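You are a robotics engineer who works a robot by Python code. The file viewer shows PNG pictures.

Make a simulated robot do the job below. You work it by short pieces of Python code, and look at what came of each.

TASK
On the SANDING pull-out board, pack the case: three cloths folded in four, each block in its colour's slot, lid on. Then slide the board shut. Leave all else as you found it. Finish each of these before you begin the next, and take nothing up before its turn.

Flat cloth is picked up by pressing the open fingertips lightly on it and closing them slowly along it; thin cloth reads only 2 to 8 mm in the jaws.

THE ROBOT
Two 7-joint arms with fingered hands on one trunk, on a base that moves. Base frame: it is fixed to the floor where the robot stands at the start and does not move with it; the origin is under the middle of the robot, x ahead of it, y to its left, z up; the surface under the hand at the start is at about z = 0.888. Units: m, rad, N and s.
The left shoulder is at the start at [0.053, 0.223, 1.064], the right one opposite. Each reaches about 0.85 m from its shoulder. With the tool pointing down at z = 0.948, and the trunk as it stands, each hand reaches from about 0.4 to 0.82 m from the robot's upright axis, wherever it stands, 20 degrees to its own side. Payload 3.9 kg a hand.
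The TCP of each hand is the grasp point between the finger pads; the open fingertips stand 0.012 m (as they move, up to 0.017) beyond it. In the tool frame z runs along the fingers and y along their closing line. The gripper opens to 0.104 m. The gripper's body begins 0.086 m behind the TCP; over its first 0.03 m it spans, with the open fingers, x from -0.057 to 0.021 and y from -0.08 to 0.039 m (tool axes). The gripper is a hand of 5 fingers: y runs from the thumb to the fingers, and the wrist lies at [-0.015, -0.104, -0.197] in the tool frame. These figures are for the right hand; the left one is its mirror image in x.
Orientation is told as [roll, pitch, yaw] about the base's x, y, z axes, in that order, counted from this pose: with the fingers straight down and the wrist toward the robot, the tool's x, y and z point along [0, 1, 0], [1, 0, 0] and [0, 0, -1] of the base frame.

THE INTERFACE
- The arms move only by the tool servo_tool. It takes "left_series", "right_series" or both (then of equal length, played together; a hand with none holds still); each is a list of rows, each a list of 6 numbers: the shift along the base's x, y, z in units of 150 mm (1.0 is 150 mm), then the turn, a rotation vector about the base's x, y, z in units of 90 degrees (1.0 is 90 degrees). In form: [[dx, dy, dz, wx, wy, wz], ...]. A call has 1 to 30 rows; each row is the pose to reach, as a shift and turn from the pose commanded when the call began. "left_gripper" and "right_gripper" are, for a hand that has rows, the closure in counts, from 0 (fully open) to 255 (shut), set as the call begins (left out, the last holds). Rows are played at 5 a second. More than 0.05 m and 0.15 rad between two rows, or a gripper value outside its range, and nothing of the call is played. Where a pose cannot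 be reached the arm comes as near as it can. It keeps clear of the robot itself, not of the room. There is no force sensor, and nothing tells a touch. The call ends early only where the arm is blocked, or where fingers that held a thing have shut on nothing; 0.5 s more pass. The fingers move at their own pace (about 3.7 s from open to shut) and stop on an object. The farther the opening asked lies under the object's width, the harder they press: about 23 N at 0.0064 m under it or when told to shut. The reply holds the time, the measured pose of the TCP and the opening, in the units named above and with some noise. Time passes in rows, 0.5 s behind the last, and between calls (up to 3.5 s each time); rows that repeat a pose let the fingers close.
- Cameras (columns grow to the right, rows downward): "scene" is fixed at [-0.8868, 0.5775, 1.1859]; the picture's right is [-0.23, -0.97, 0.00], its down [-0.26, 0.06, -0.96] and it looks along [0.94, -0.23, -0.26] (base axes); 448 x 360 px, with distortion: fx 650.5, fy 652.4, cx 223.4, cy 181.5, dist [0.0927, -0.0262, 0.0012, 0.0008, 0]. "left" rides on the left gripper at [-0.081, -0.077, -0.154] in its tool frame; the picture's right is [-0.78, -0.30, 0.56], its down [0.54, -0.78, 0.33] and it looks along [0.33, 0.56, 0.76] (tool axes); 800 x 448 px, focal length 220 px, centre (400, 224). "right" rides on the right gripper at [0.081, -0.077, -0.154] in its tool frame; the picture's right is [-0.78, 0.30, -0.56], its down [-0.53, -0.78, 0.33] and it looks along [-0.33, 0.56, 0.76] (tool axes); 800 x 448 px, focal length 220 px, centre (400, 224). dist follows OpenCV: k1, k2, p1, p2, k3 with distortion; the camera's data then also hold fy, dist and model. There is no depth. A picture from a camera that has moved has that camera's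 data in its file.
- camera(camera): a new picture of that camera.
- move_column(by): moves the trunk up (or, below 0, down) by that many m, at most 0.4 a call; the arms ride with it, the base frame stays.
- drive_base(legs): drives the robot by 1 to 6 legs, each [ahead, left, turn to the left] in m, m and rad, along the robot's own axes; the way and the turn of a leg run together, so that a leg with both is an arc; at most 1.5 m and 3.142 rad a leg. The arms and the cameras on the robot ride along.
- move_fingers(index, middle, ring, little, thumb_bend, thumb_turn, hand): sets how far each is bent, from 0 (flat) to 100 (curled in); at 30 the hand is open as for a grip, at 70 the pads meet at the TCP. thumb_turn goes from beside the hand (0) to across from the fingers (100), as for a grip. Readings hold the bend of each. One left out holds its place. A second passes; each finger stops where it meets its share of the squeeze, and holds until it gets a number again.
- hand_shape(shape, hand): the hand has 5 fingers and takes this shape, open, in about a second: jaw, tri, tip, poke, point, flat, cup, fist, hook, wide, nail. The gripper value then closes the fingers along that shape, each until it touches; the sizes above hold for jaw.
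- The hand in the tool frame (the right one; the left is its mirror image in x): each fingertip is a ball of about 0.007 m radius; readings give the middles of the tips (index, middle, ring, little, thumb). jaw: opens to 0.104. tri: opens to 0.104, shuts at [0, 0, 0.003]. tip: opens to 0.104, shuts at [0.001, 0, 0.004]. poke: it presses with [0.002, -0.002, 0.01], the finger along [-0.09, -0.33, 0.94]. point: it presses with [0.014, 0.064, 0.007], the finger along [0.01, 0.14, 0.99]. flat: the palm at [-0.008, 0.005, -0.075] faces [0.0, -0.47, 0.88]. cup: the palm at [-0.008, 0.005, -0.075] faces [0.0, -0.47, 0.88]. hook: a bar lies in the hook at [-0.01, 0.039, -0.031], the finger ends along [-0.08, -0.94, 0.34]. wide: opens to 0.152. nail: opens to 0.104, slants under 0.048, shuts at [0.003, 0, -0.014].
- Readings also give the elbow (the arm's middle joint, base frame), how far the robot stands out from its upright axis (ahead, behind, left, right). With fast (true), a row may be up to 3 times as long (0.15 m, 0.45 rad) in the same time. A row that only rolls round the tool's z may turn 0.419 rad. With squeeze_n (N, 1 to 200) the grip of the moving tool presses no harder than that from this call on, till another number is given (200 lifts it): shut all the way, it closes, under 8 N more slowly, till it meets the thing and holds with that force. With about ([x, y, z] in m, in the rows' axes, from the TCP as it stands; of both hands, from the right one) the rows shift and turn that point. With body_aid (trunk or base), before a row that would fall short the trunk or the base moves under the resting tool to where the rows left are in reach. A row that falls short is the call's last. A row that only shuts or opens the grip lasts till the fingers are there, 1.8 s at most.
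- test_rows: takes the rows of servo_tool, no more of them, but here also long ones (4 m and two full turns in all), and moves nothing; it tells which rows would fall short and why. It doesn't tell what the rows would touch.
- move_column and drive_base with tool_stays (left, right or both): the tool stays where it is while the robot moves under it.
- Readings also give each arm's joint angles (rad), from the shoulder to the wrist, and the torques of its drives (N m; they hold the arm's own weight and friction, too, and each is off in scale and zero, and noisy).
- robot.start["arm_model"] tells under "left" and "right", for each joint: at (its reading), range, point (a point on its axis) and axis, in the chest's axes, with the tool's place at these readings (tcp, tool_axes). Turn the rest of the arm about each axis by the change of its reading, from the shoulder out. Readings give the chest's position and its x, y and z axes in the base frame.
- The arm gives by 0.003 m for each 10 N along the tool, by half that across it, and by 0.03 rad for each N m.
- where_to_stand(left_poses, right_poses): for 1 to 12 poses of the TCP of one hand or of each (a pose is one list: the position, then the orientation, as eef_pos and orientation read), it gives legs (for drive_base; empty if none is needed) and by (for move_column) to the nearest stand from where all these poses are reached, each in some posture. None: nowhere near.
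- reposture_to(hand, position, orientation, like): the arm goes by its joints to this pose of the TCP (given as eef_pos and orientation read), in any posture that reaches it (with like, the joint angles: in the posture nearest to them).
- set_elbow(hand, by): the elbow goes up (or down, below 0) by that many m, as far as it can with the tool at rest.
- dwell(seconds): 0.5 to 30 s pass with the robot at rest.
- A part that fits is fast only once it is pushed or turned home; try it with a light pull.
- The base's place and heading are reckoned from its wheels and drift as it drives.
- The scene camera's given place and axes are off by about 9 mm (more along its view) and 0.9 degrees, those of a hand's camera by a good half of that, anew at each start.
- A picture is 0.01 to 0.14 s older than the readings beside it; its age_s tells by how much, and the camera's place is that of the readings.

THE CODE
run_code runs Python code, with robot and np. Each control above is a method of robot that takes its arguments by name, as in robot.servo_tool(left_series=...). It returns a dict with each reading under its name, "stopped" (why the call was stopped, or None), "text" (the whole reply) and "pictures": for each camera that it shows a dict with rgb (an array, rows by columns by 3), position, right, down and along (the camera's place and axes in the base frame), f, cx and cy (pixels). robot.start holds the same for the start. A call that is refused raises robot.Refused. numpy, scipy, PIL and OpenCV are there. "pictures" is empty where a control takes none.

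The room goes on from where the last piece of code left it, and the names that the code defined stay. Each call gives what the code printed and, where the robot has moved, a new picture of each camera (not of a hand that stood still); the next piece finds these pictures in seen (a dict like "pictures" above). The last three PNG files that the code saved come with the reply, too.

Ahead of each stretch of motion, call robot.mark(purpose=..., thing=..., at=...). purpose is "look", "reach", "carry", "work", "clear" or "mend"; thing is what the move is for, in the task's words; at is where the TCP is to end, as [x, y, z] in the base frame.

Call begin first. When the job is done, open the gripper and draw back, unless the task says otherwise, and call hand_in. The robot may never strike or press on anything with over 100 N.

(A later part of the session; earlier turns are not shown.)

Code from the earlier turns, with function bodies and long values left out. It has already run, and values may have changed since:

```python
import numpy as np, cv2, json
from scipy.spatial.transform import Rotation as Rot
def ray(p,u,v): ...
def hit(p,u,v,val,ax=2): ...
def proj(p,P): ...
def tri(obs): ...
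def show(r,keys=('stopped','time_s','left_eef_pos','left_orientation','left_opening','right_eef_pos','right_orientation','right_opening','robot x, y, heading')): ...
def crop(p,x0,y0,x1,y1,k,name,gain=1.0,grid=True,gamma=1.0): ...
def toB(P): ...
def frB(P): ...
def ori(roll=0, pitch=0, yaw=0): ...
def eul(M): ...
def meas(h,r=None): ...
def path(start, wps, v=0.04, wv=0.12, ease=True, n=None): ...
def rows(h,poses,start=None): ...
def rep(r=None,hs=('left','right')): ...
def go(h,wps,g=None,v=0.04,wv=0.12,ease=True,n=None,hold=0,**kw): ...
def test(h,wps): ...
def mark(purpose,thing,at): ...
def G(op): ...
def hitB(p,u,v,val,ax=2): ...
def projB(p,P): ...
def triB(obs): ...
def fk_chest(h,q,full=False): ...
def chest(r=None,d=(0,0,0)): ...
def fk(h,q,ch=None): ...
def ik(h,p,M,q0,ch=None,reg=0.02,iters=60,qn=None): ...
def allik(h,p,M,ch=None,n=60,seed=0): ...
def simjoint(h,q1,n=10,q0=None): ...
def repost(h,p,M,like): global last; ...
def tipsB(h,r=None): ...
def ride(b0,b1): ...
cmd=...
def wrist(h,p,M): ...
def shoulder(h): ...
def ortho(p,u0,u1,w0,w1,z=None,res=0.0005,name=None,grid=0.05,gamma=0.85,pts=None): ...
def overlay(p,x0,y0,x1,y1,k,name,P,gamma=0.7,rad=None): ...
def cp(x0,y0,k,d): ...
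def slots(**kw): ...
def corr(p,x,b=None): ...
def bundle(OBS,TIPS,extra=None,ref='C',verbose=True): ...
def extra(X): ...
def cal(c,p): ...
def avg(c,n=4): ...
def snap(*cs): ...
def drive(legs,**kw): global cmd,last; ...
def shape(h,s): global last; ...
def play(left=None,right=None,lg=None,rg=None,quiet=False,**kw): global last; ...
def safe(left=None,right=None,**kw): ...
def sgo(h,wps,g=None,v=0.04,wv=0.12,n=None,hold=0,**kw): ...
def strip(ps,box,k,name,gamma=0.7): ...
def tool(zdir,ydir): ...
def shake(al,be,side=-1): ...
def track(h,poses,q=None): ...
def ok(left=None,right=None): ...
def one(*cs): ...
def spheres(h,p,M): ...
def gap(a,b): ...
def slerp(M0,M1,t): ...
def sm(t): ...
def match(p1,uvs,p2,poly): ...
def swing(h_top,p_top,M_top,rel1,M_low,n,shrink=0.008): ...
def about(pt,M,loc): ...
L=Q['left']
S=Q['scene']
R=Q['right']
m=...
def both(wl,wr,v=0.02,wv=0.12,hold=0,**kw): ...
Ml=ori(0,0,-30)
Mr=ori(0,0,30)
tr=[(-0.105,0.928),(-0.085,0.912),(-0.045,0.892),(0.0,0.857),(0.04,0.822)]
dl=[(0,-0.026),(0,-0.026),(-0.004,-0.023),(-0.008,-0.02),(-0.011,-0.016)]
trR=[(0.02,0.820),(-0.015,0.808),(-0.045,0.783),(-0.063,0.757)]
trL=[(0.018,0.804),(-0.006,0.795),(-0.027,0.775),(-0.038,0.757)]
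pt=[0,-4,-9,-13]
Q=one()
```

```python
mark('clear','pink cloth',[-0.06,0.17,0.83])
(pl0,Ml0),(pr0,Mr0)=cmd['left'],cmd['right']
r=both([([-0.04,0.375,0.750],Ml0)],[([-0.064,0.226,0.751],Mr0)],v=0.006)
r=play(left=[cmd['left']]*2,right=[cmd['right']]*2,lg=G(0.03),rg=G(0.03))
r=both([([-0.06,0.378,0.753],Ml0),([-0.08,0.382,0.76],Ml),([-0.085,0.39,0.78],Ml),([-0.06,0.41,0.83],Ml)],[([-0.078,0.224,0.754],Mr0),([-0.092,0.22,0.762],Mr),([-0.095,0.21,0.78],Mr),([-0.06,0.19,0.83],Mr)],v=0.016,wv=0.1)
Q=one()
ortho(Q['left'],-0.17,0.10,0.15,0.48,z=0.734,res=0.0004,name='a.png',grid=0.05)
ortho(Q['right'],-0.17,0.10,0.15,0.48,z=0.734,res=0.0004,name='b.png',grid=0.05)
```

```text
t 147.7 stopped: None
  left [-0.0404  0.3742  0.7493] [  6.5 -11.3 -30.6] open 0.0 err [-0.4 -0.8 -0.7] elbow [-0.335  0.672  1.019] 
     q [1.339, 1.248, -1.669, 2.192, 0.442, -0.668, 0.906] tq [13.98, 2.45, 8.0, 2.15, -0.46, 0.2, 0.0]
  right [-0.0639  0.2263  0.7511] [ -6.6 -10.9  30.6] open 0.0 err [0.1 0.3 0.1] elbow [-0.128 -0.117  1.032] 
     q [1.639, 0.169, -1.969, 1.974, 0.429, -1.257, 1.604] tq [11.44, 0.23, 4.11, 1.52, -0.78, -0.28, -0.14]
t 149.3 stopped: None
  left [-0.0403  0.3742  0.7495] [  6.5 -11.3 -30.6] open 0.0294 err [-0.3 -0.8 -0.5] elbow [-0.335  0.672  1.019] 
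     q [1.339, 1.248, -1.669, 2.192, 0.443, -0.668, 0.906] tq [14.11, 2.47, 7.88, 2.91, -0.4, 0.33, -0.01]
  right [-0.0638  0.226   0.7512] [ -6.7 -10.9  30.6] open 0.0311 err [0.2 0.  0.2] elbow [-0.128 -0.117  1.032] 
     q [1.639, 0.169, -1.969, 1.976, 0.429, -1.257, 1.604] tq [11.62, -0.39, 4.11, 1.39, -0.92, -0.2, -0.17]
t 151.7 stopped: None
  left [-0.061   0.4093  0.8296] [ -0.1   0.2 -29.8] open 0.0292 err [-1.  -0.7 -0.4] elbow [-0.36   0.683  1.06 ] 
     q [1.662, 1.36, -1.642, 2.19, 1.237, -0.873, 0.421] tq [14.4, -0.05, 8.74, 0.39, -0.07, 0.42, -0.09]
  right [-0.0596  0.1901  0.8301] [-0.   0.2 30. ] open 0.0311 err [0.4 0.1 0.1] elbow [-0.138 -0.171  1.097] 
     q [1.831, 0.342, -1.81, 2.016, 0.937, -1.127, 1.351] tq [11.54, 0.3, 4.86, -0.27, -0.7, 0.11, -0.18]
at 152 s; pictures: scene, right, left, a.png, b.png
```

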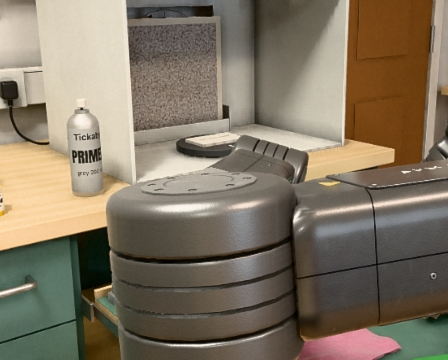

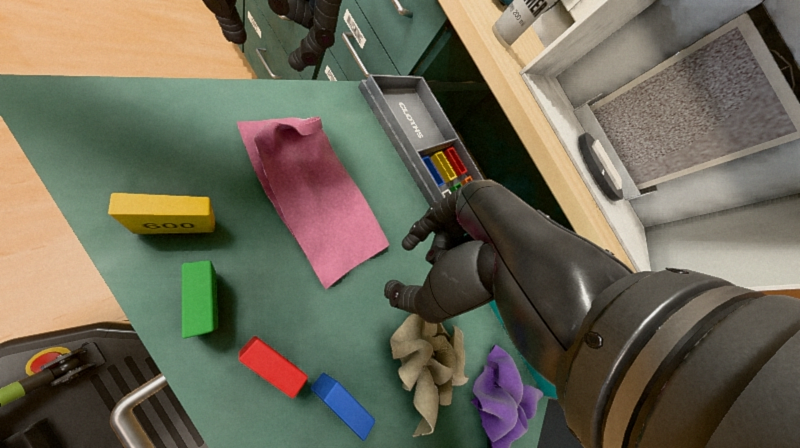

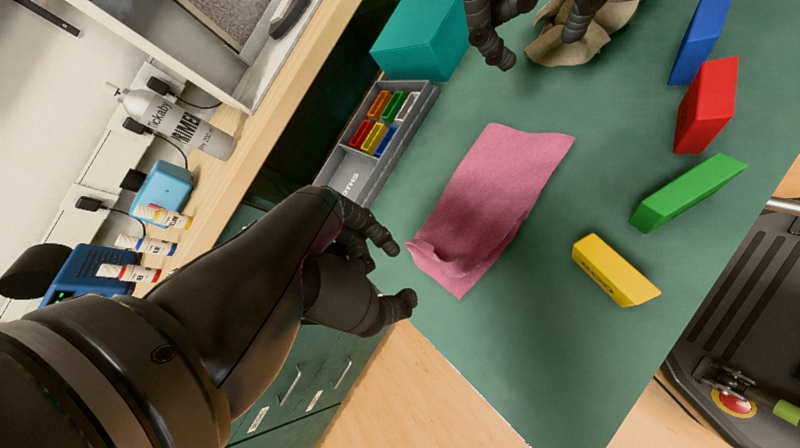

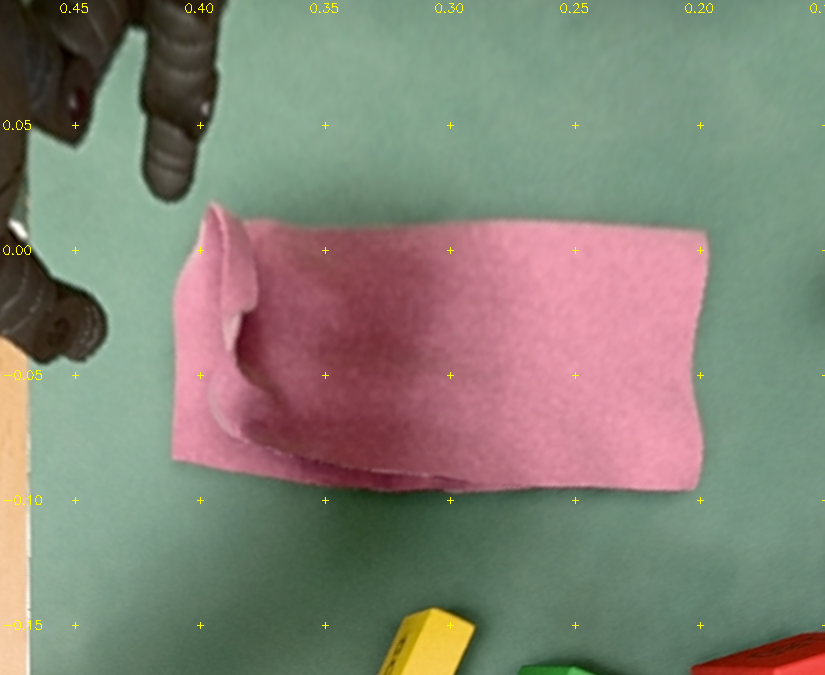

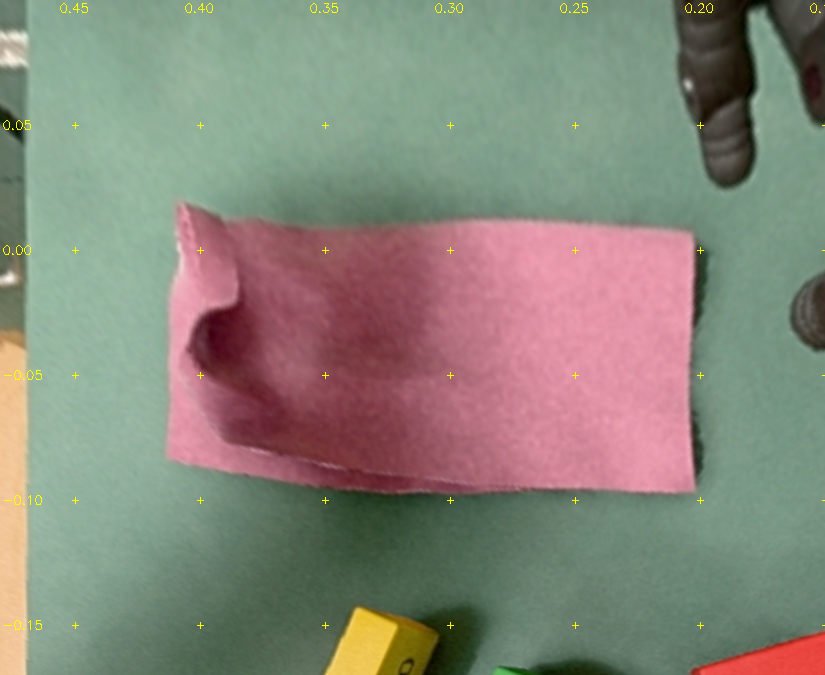

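```python
Q=snap('left','right')
crop(Q['left'],395,220,505,310,10,'a.png',gamma=0.8)
crop(Q['right'],228,100,338,190,10,'b.png',gamma=0.8)
```

```text
at 152 s; pictures: a.png, b.png
```

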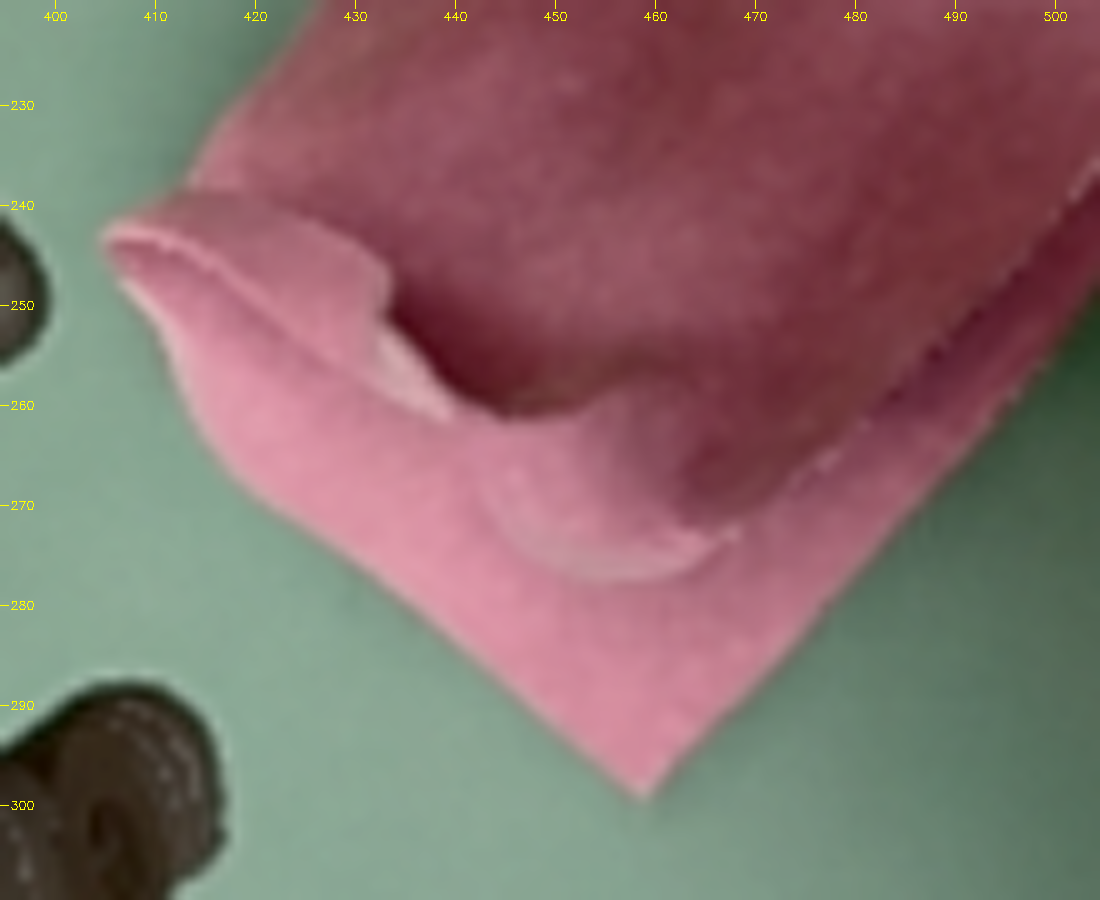

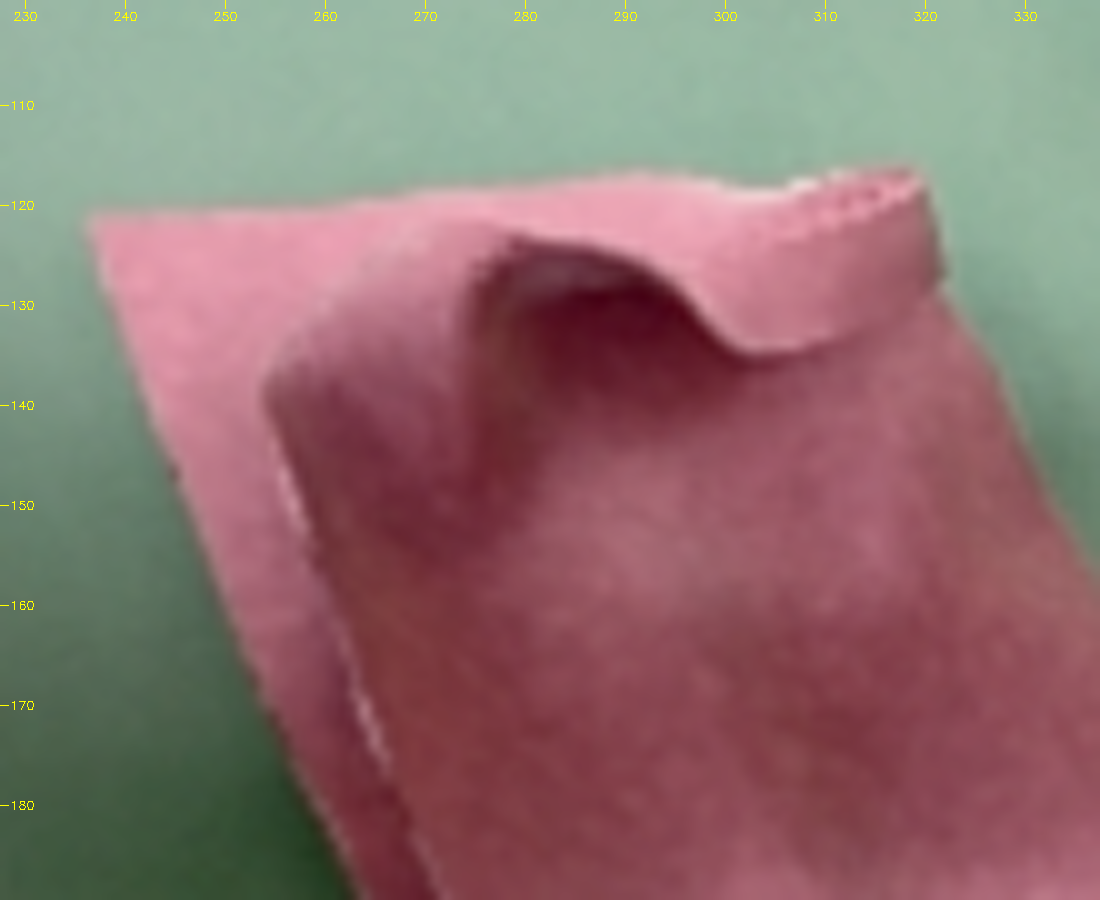

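```python
M=ori(0,-4.6,-90);T=np.array([-0.042,0.3805,0.7435])
mark('reach','pink cloth',T)
r=sgo('left',[(T+[0,0.003,0.04],M),(T+[0,0,0.02],M)],g=G(0.036),v=0.02,squeeze_n=5)
r=go('left',[(T,M)],v=0.007,hold=1)
print(tipsB('left')[[0,4]])
Q=one('left','right')
overlay(Q['left'],350,200,500,340,7,'a.png',tipsB('left')[[0,4]],gamma=0.8,rad=0.007)
overlay(Q['right'],220,80,350,200,8,'b.png',tipsB('left')[[0,4]],gamma=0.8,rad=0.007)
```

```text
t 154.6 stopped: None
  left [-0.0429  0.3799  0.7633] [  0.   -4.7 -90.1] open 0.034 err [-0.9 -0.6 -0.2] elbow [-0.283  0.647  1.027] 
     q [1.492, 1.087, -1.618, 1.663, 2.149, -1.002, -1.267] tq [19.26, 1.71, 8.93, 1.01, 0.62, 0.14, 0.05]
t 155.7 stopped: None
  left [-0.0425  0.3804  0.7449] [  0.1  -4.6 -90. ] open 0.0343 err [-0.5 -0.1  1.4] elbow [-0.281  0.645  1.019] 
     q [1.45, 1.072, -1.618, 1.637, 2.142, -0.977, -1.297] tq [16.96, 1.31, 7.42, 0.67, 0.32, 0.16, -0.11]
[[-0.0426  0.3556  0.7432]
 [-0.0421  0.4062  0.7398]]
at 156 s; pictures: scene, left, a.png, b.png
```

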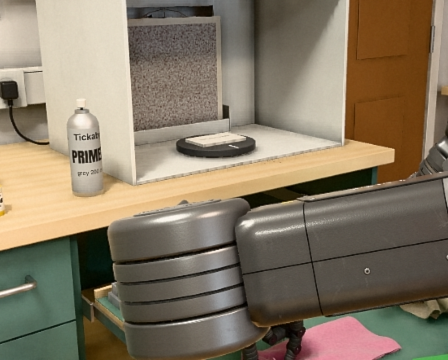

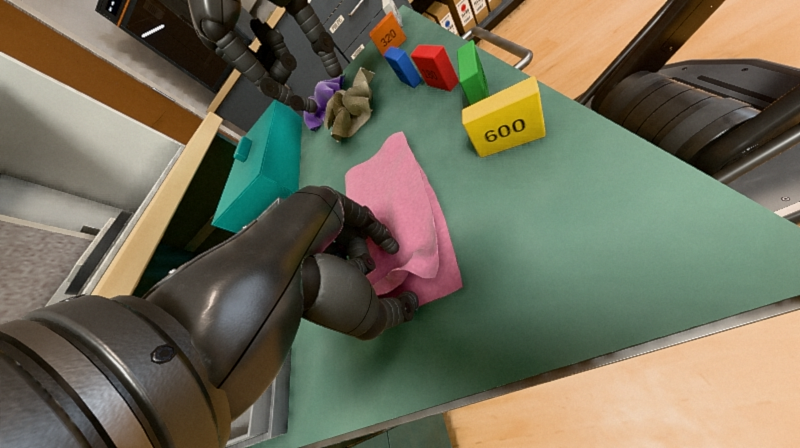

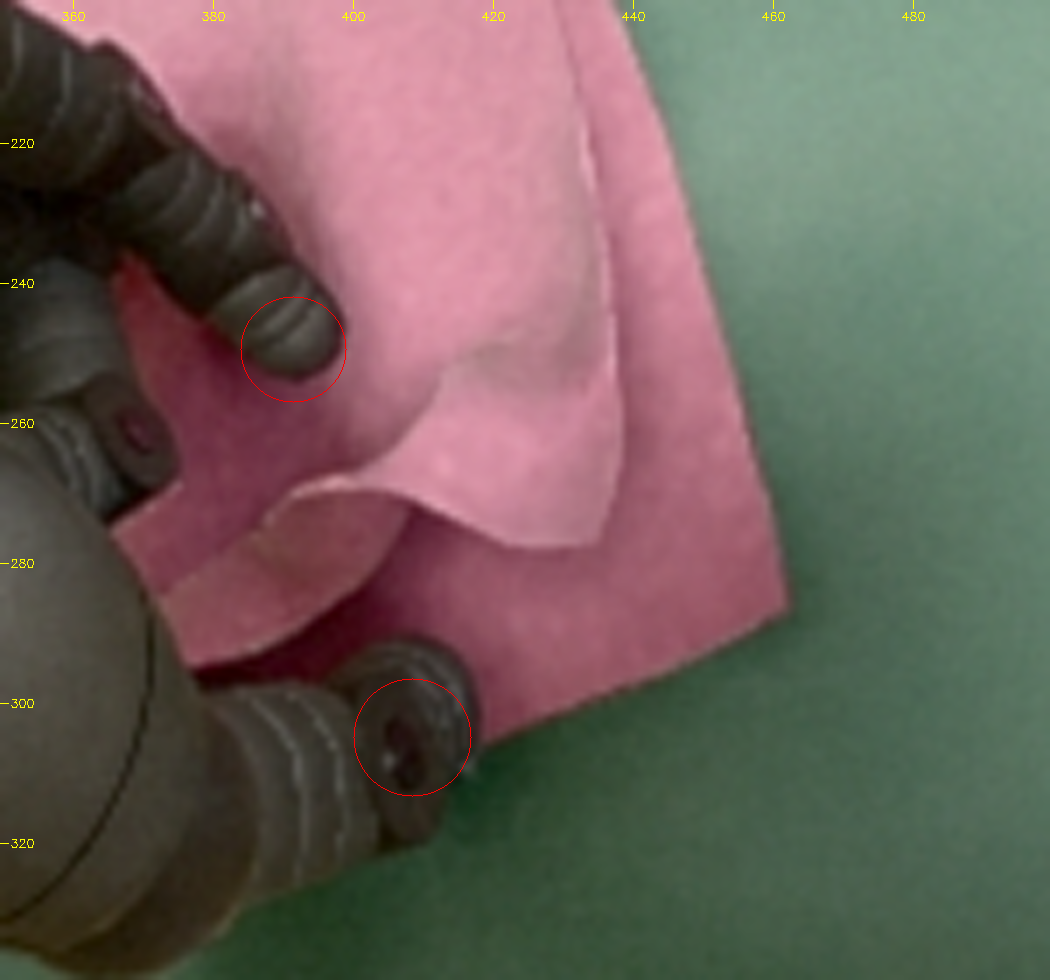

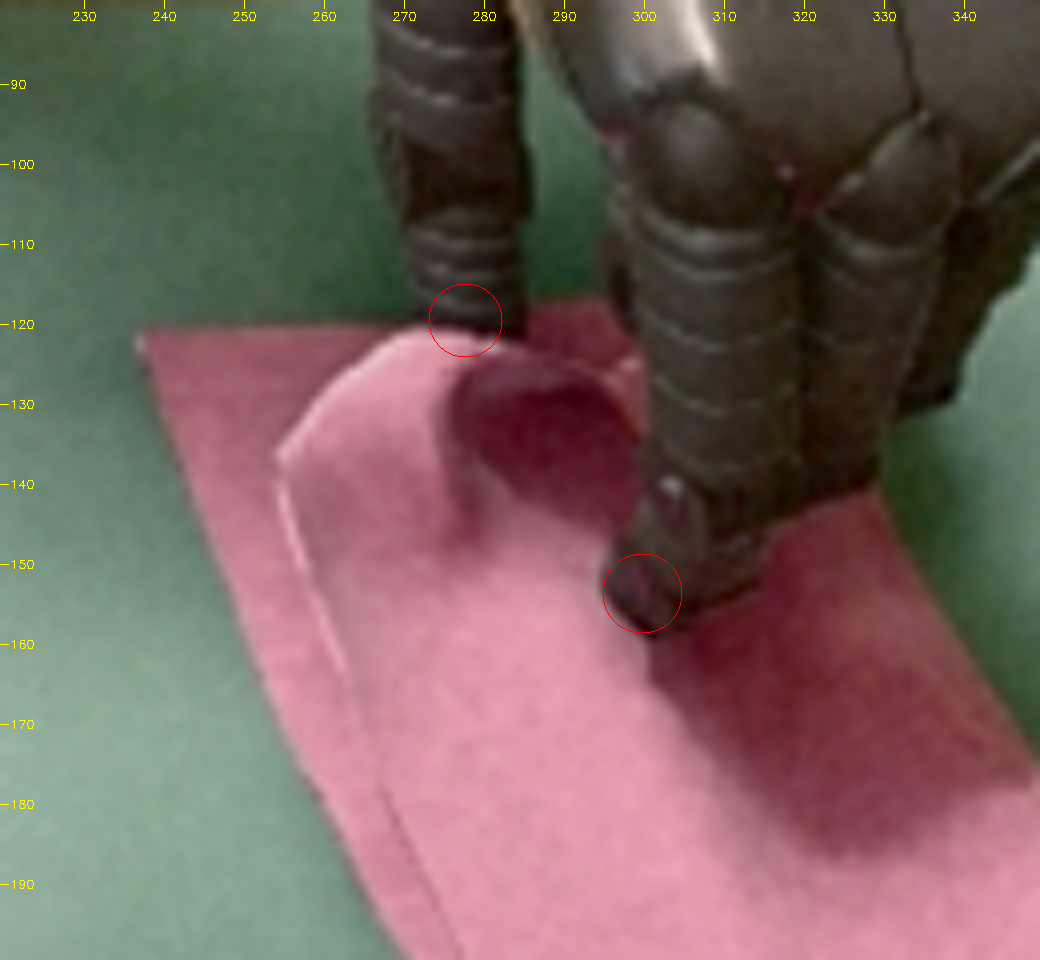

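```python
ims=[]
r=play(left=[(T+[0,0,-0.0008],M),(T+[0,0,-0.0016],M)],lg=G(0.016));print(tipsB('left')[[0,4]]);ims.append(one('left','right'))
strip([x['left'] for x in ims],(350,200,480,330),7,'a.png');strip([x['right'] for x in ims],(220,90,350,200),7,'b.png')
```

```text
t 157.9 stopped: None
  left [-0.0423  0.3798  0.7442] [  0.1  -4.6 -90. ] open 0.0138 err [-0.3 -0.7  2.3] elbow [-0.281  0.644  1.018] 
     q [1.449, 1.07, -1.616, 1.635, 2.142, -0.976, -1.297] tq [16.06, 1.0, 6.4, 0.59, 0.14, 0.17, -0.11]
[[-0.0429  0.3641  0.7407]
 [-0.0426  0.3938  0.7395]]
at 158 s; pictures: scene, left, a.png, b.png
```

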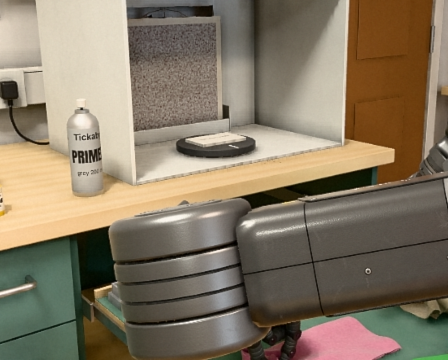

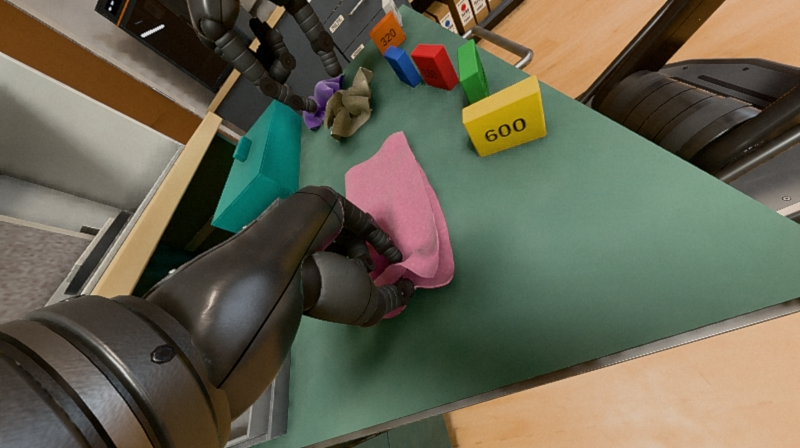

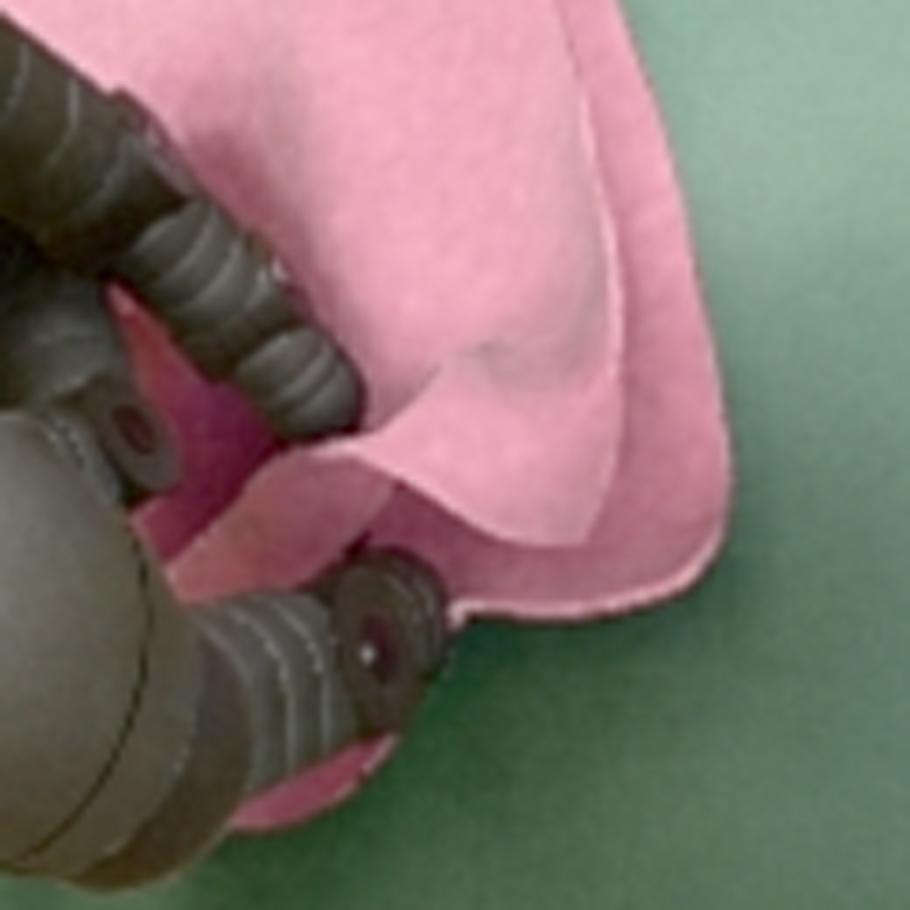

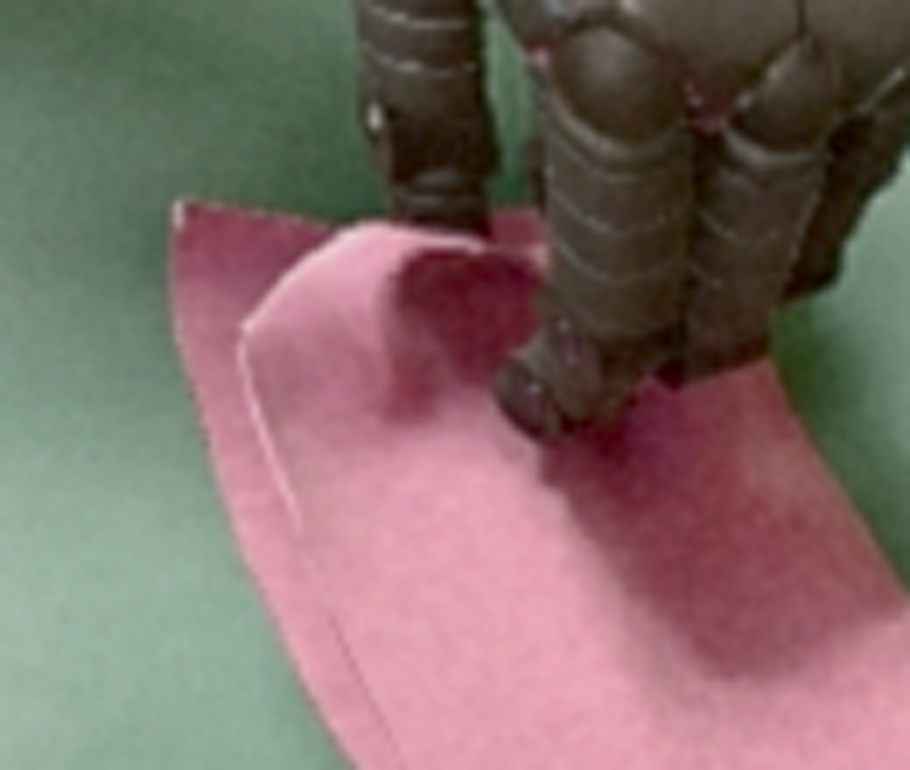

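```python
ims=[]
r=play(left=[(T+[0,0,-0.0008],M)]*2,lg=255,squeeze_n=12);print(tipsB('left')[[0,4]]);ims.append(one('left','right'))
mark('work','pink cloth',T+[0,-0.005,0.03])
r=go('left',[(T+[0,-0.005,0.03],M)],v=0.01);ims.append(one('left','right'))
strip([x['left'] for x in ims],(350,200,480,340),5,'a.png');strip([x['right'] for x in ims],(220,70,350,210),5,'b.png')
```

```text
t 159.8 stopped: None
  left [-0.0422  0.3796  0.7443] [  0.1  -4.7 -90. ] open 0.0 err [-0.2 -0.9  1.6] elbow [-0.281  0.644  1.018] 
     q [1.447, 1.07, -1.616, 1.635, 2.143, -0.976, -1.299] tq [15.9, 1.56, 6.97, 1.04, 0.27, 0.16, -0.12]
[[-0.0446  0.3772  0.7402]
 [-0.0432  0.3904  0.7405]]
t 161.2 stopped: None
  left [-0.0428  0.3746  0.7732] [  0.   -4.6 -90. ] open 0.0 err [-0.8 -0.9 -0.3] elbow [-0.283  0.647  1.027] 
     q [1.492, 1.086, -1.59, 1.681, 2.131, -1.016, -1.229] tq [19.71, 1.45, 9.07, 1.53, 0.58, 0.13, 0.05]
at 161 s; pictures: scene, left, a.png, b.png
```

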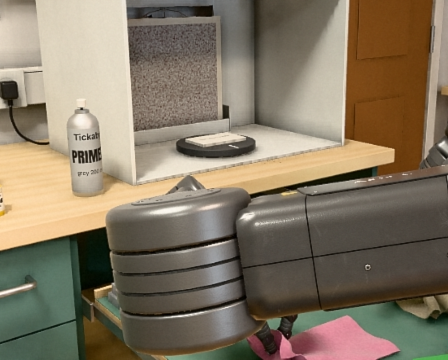

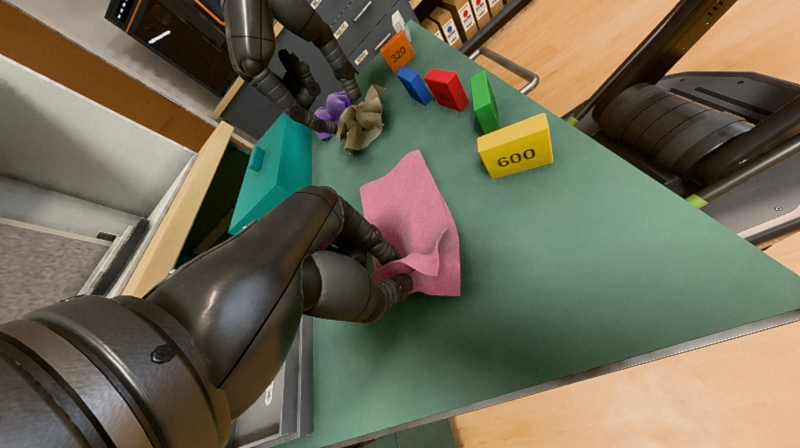

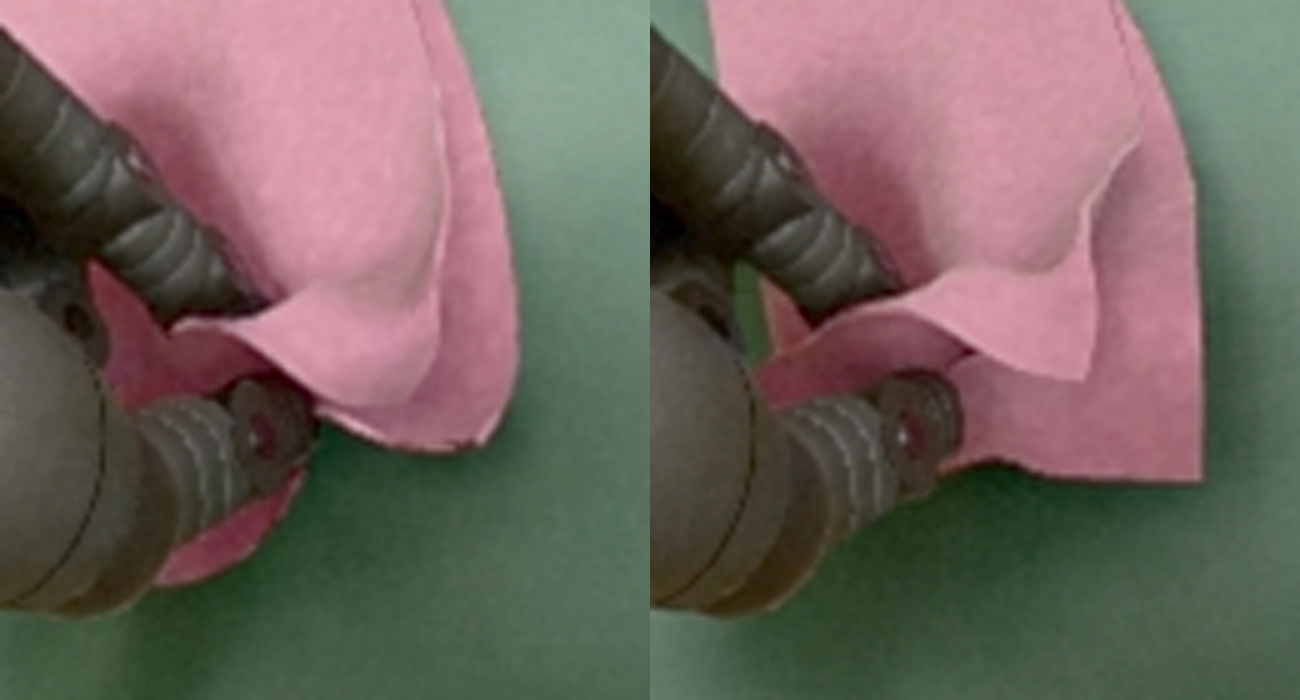

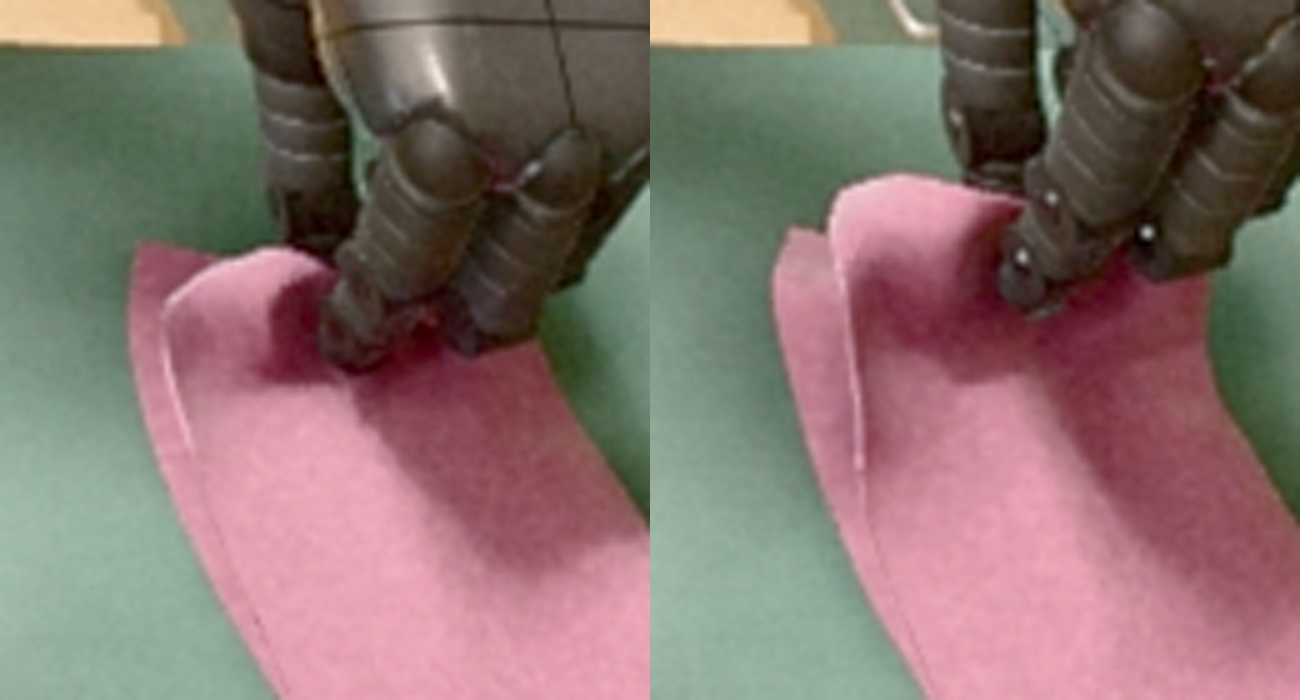

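```python
Q=snap('left','right');L=Q['left'];R=Q['right']
print('D',triB([(L,460.5,295.5),(R,248,116)]),'A',triB([(L,436.5,275.5),(R,257,110)]))
print(tipsB('left')[[0,4]])
overlay(L,360,230,480,320,10,'a.png',tipsB('left')[[0,4]],gamma=0.7,rad=0.007)
crop(avg('scene'),230,300,400,360,7,'b.png',gamma=0.7)
crop(R,225,85,365,215,8,'c.png',gamma=0.7)
```

```text
D (array([-0.077 ,  0.4059,  0.7505]), array([1.9, 1.5])) A (array([-0.0745,  0.3933,  0.7745]), array([0.6, 0.5]))
[[-0.0443  0.371   0.77  ]
 [-0.0438  0.3854  0.7694]]
at 161 s; pictures: a.png, b.png, c.png
```

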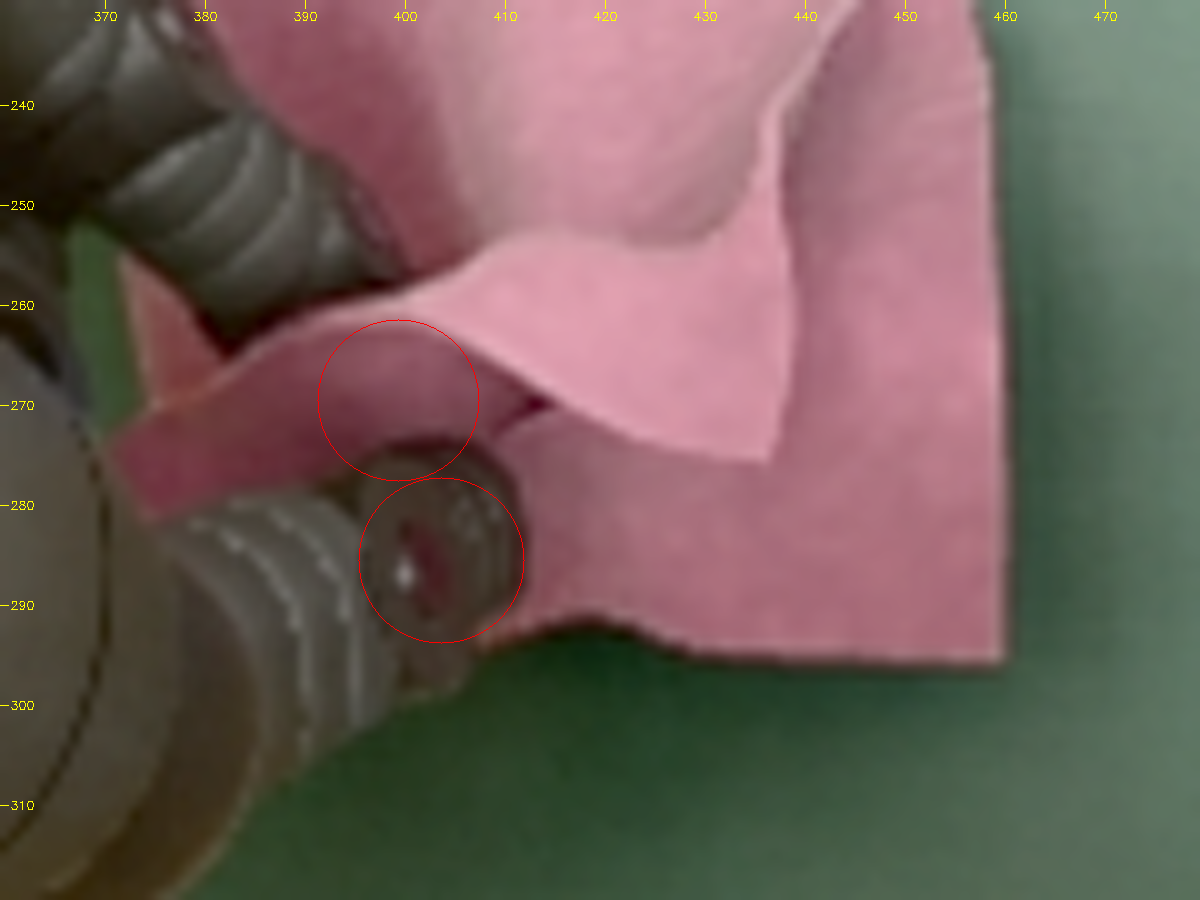

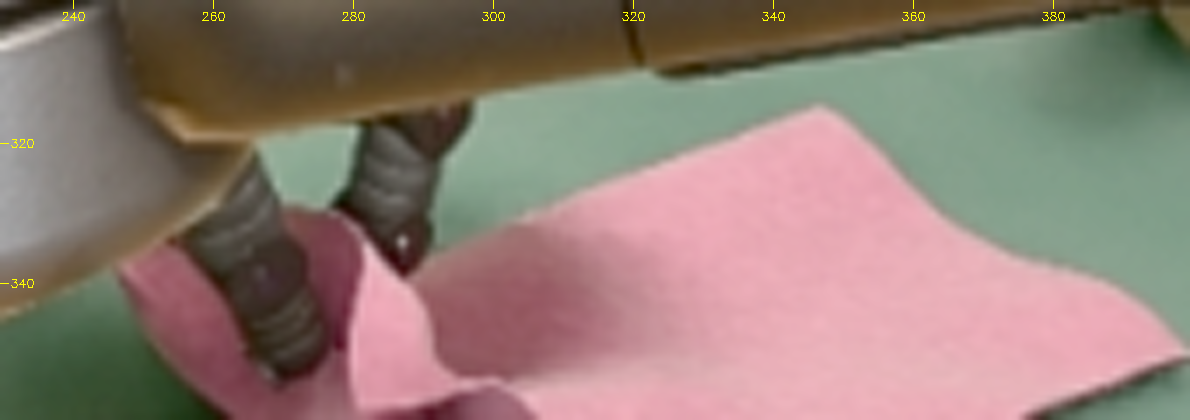

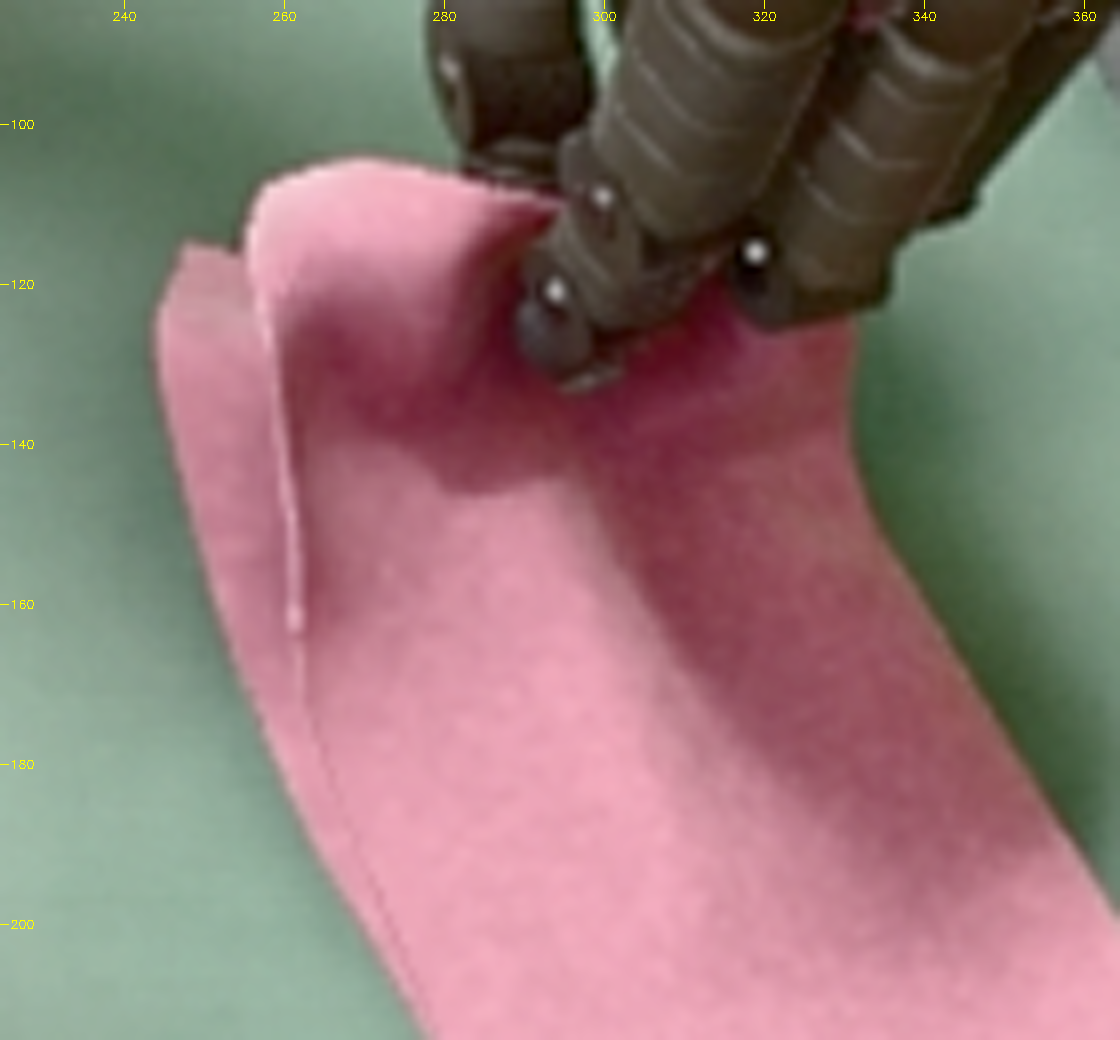

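```python
mark('work','pink cloth',[-0.042,0.325,0.86])
r=sgo('left',[([-0.042,0.36,0.81],M),([-0.042,0.33,0.86],ori(0,0,-88))],v=0.018)
Q=one();L=Q['left'];R=Q['right']
crop(L,360,190,520,340,7,'a.png',gamma=0.7)
crop(R,180,30,420,290,4,'b.png',gamma=0.7)
crop(Q['scene'],250,230,400,360,7,'c.png',gamma=0.7)
```

```text
t 163.0 stopped: None
  left [-0.0419  0.3296  0.86  ] [  0.3  -0.1 -88.1] open 0.0 err [ 0.1 -0.4  0. ] elbow [-0.26   0.635  1.064] 
     q [1.709, 1.018, -1.58, 1.806, 2.033, -1.094, -0.866] tq [20.07, -0.58, 9.08, 0.35, 0.44, 0.4, -0.03]
at 163 s; pictures: scene, left, a.png, b.png, c.png
```

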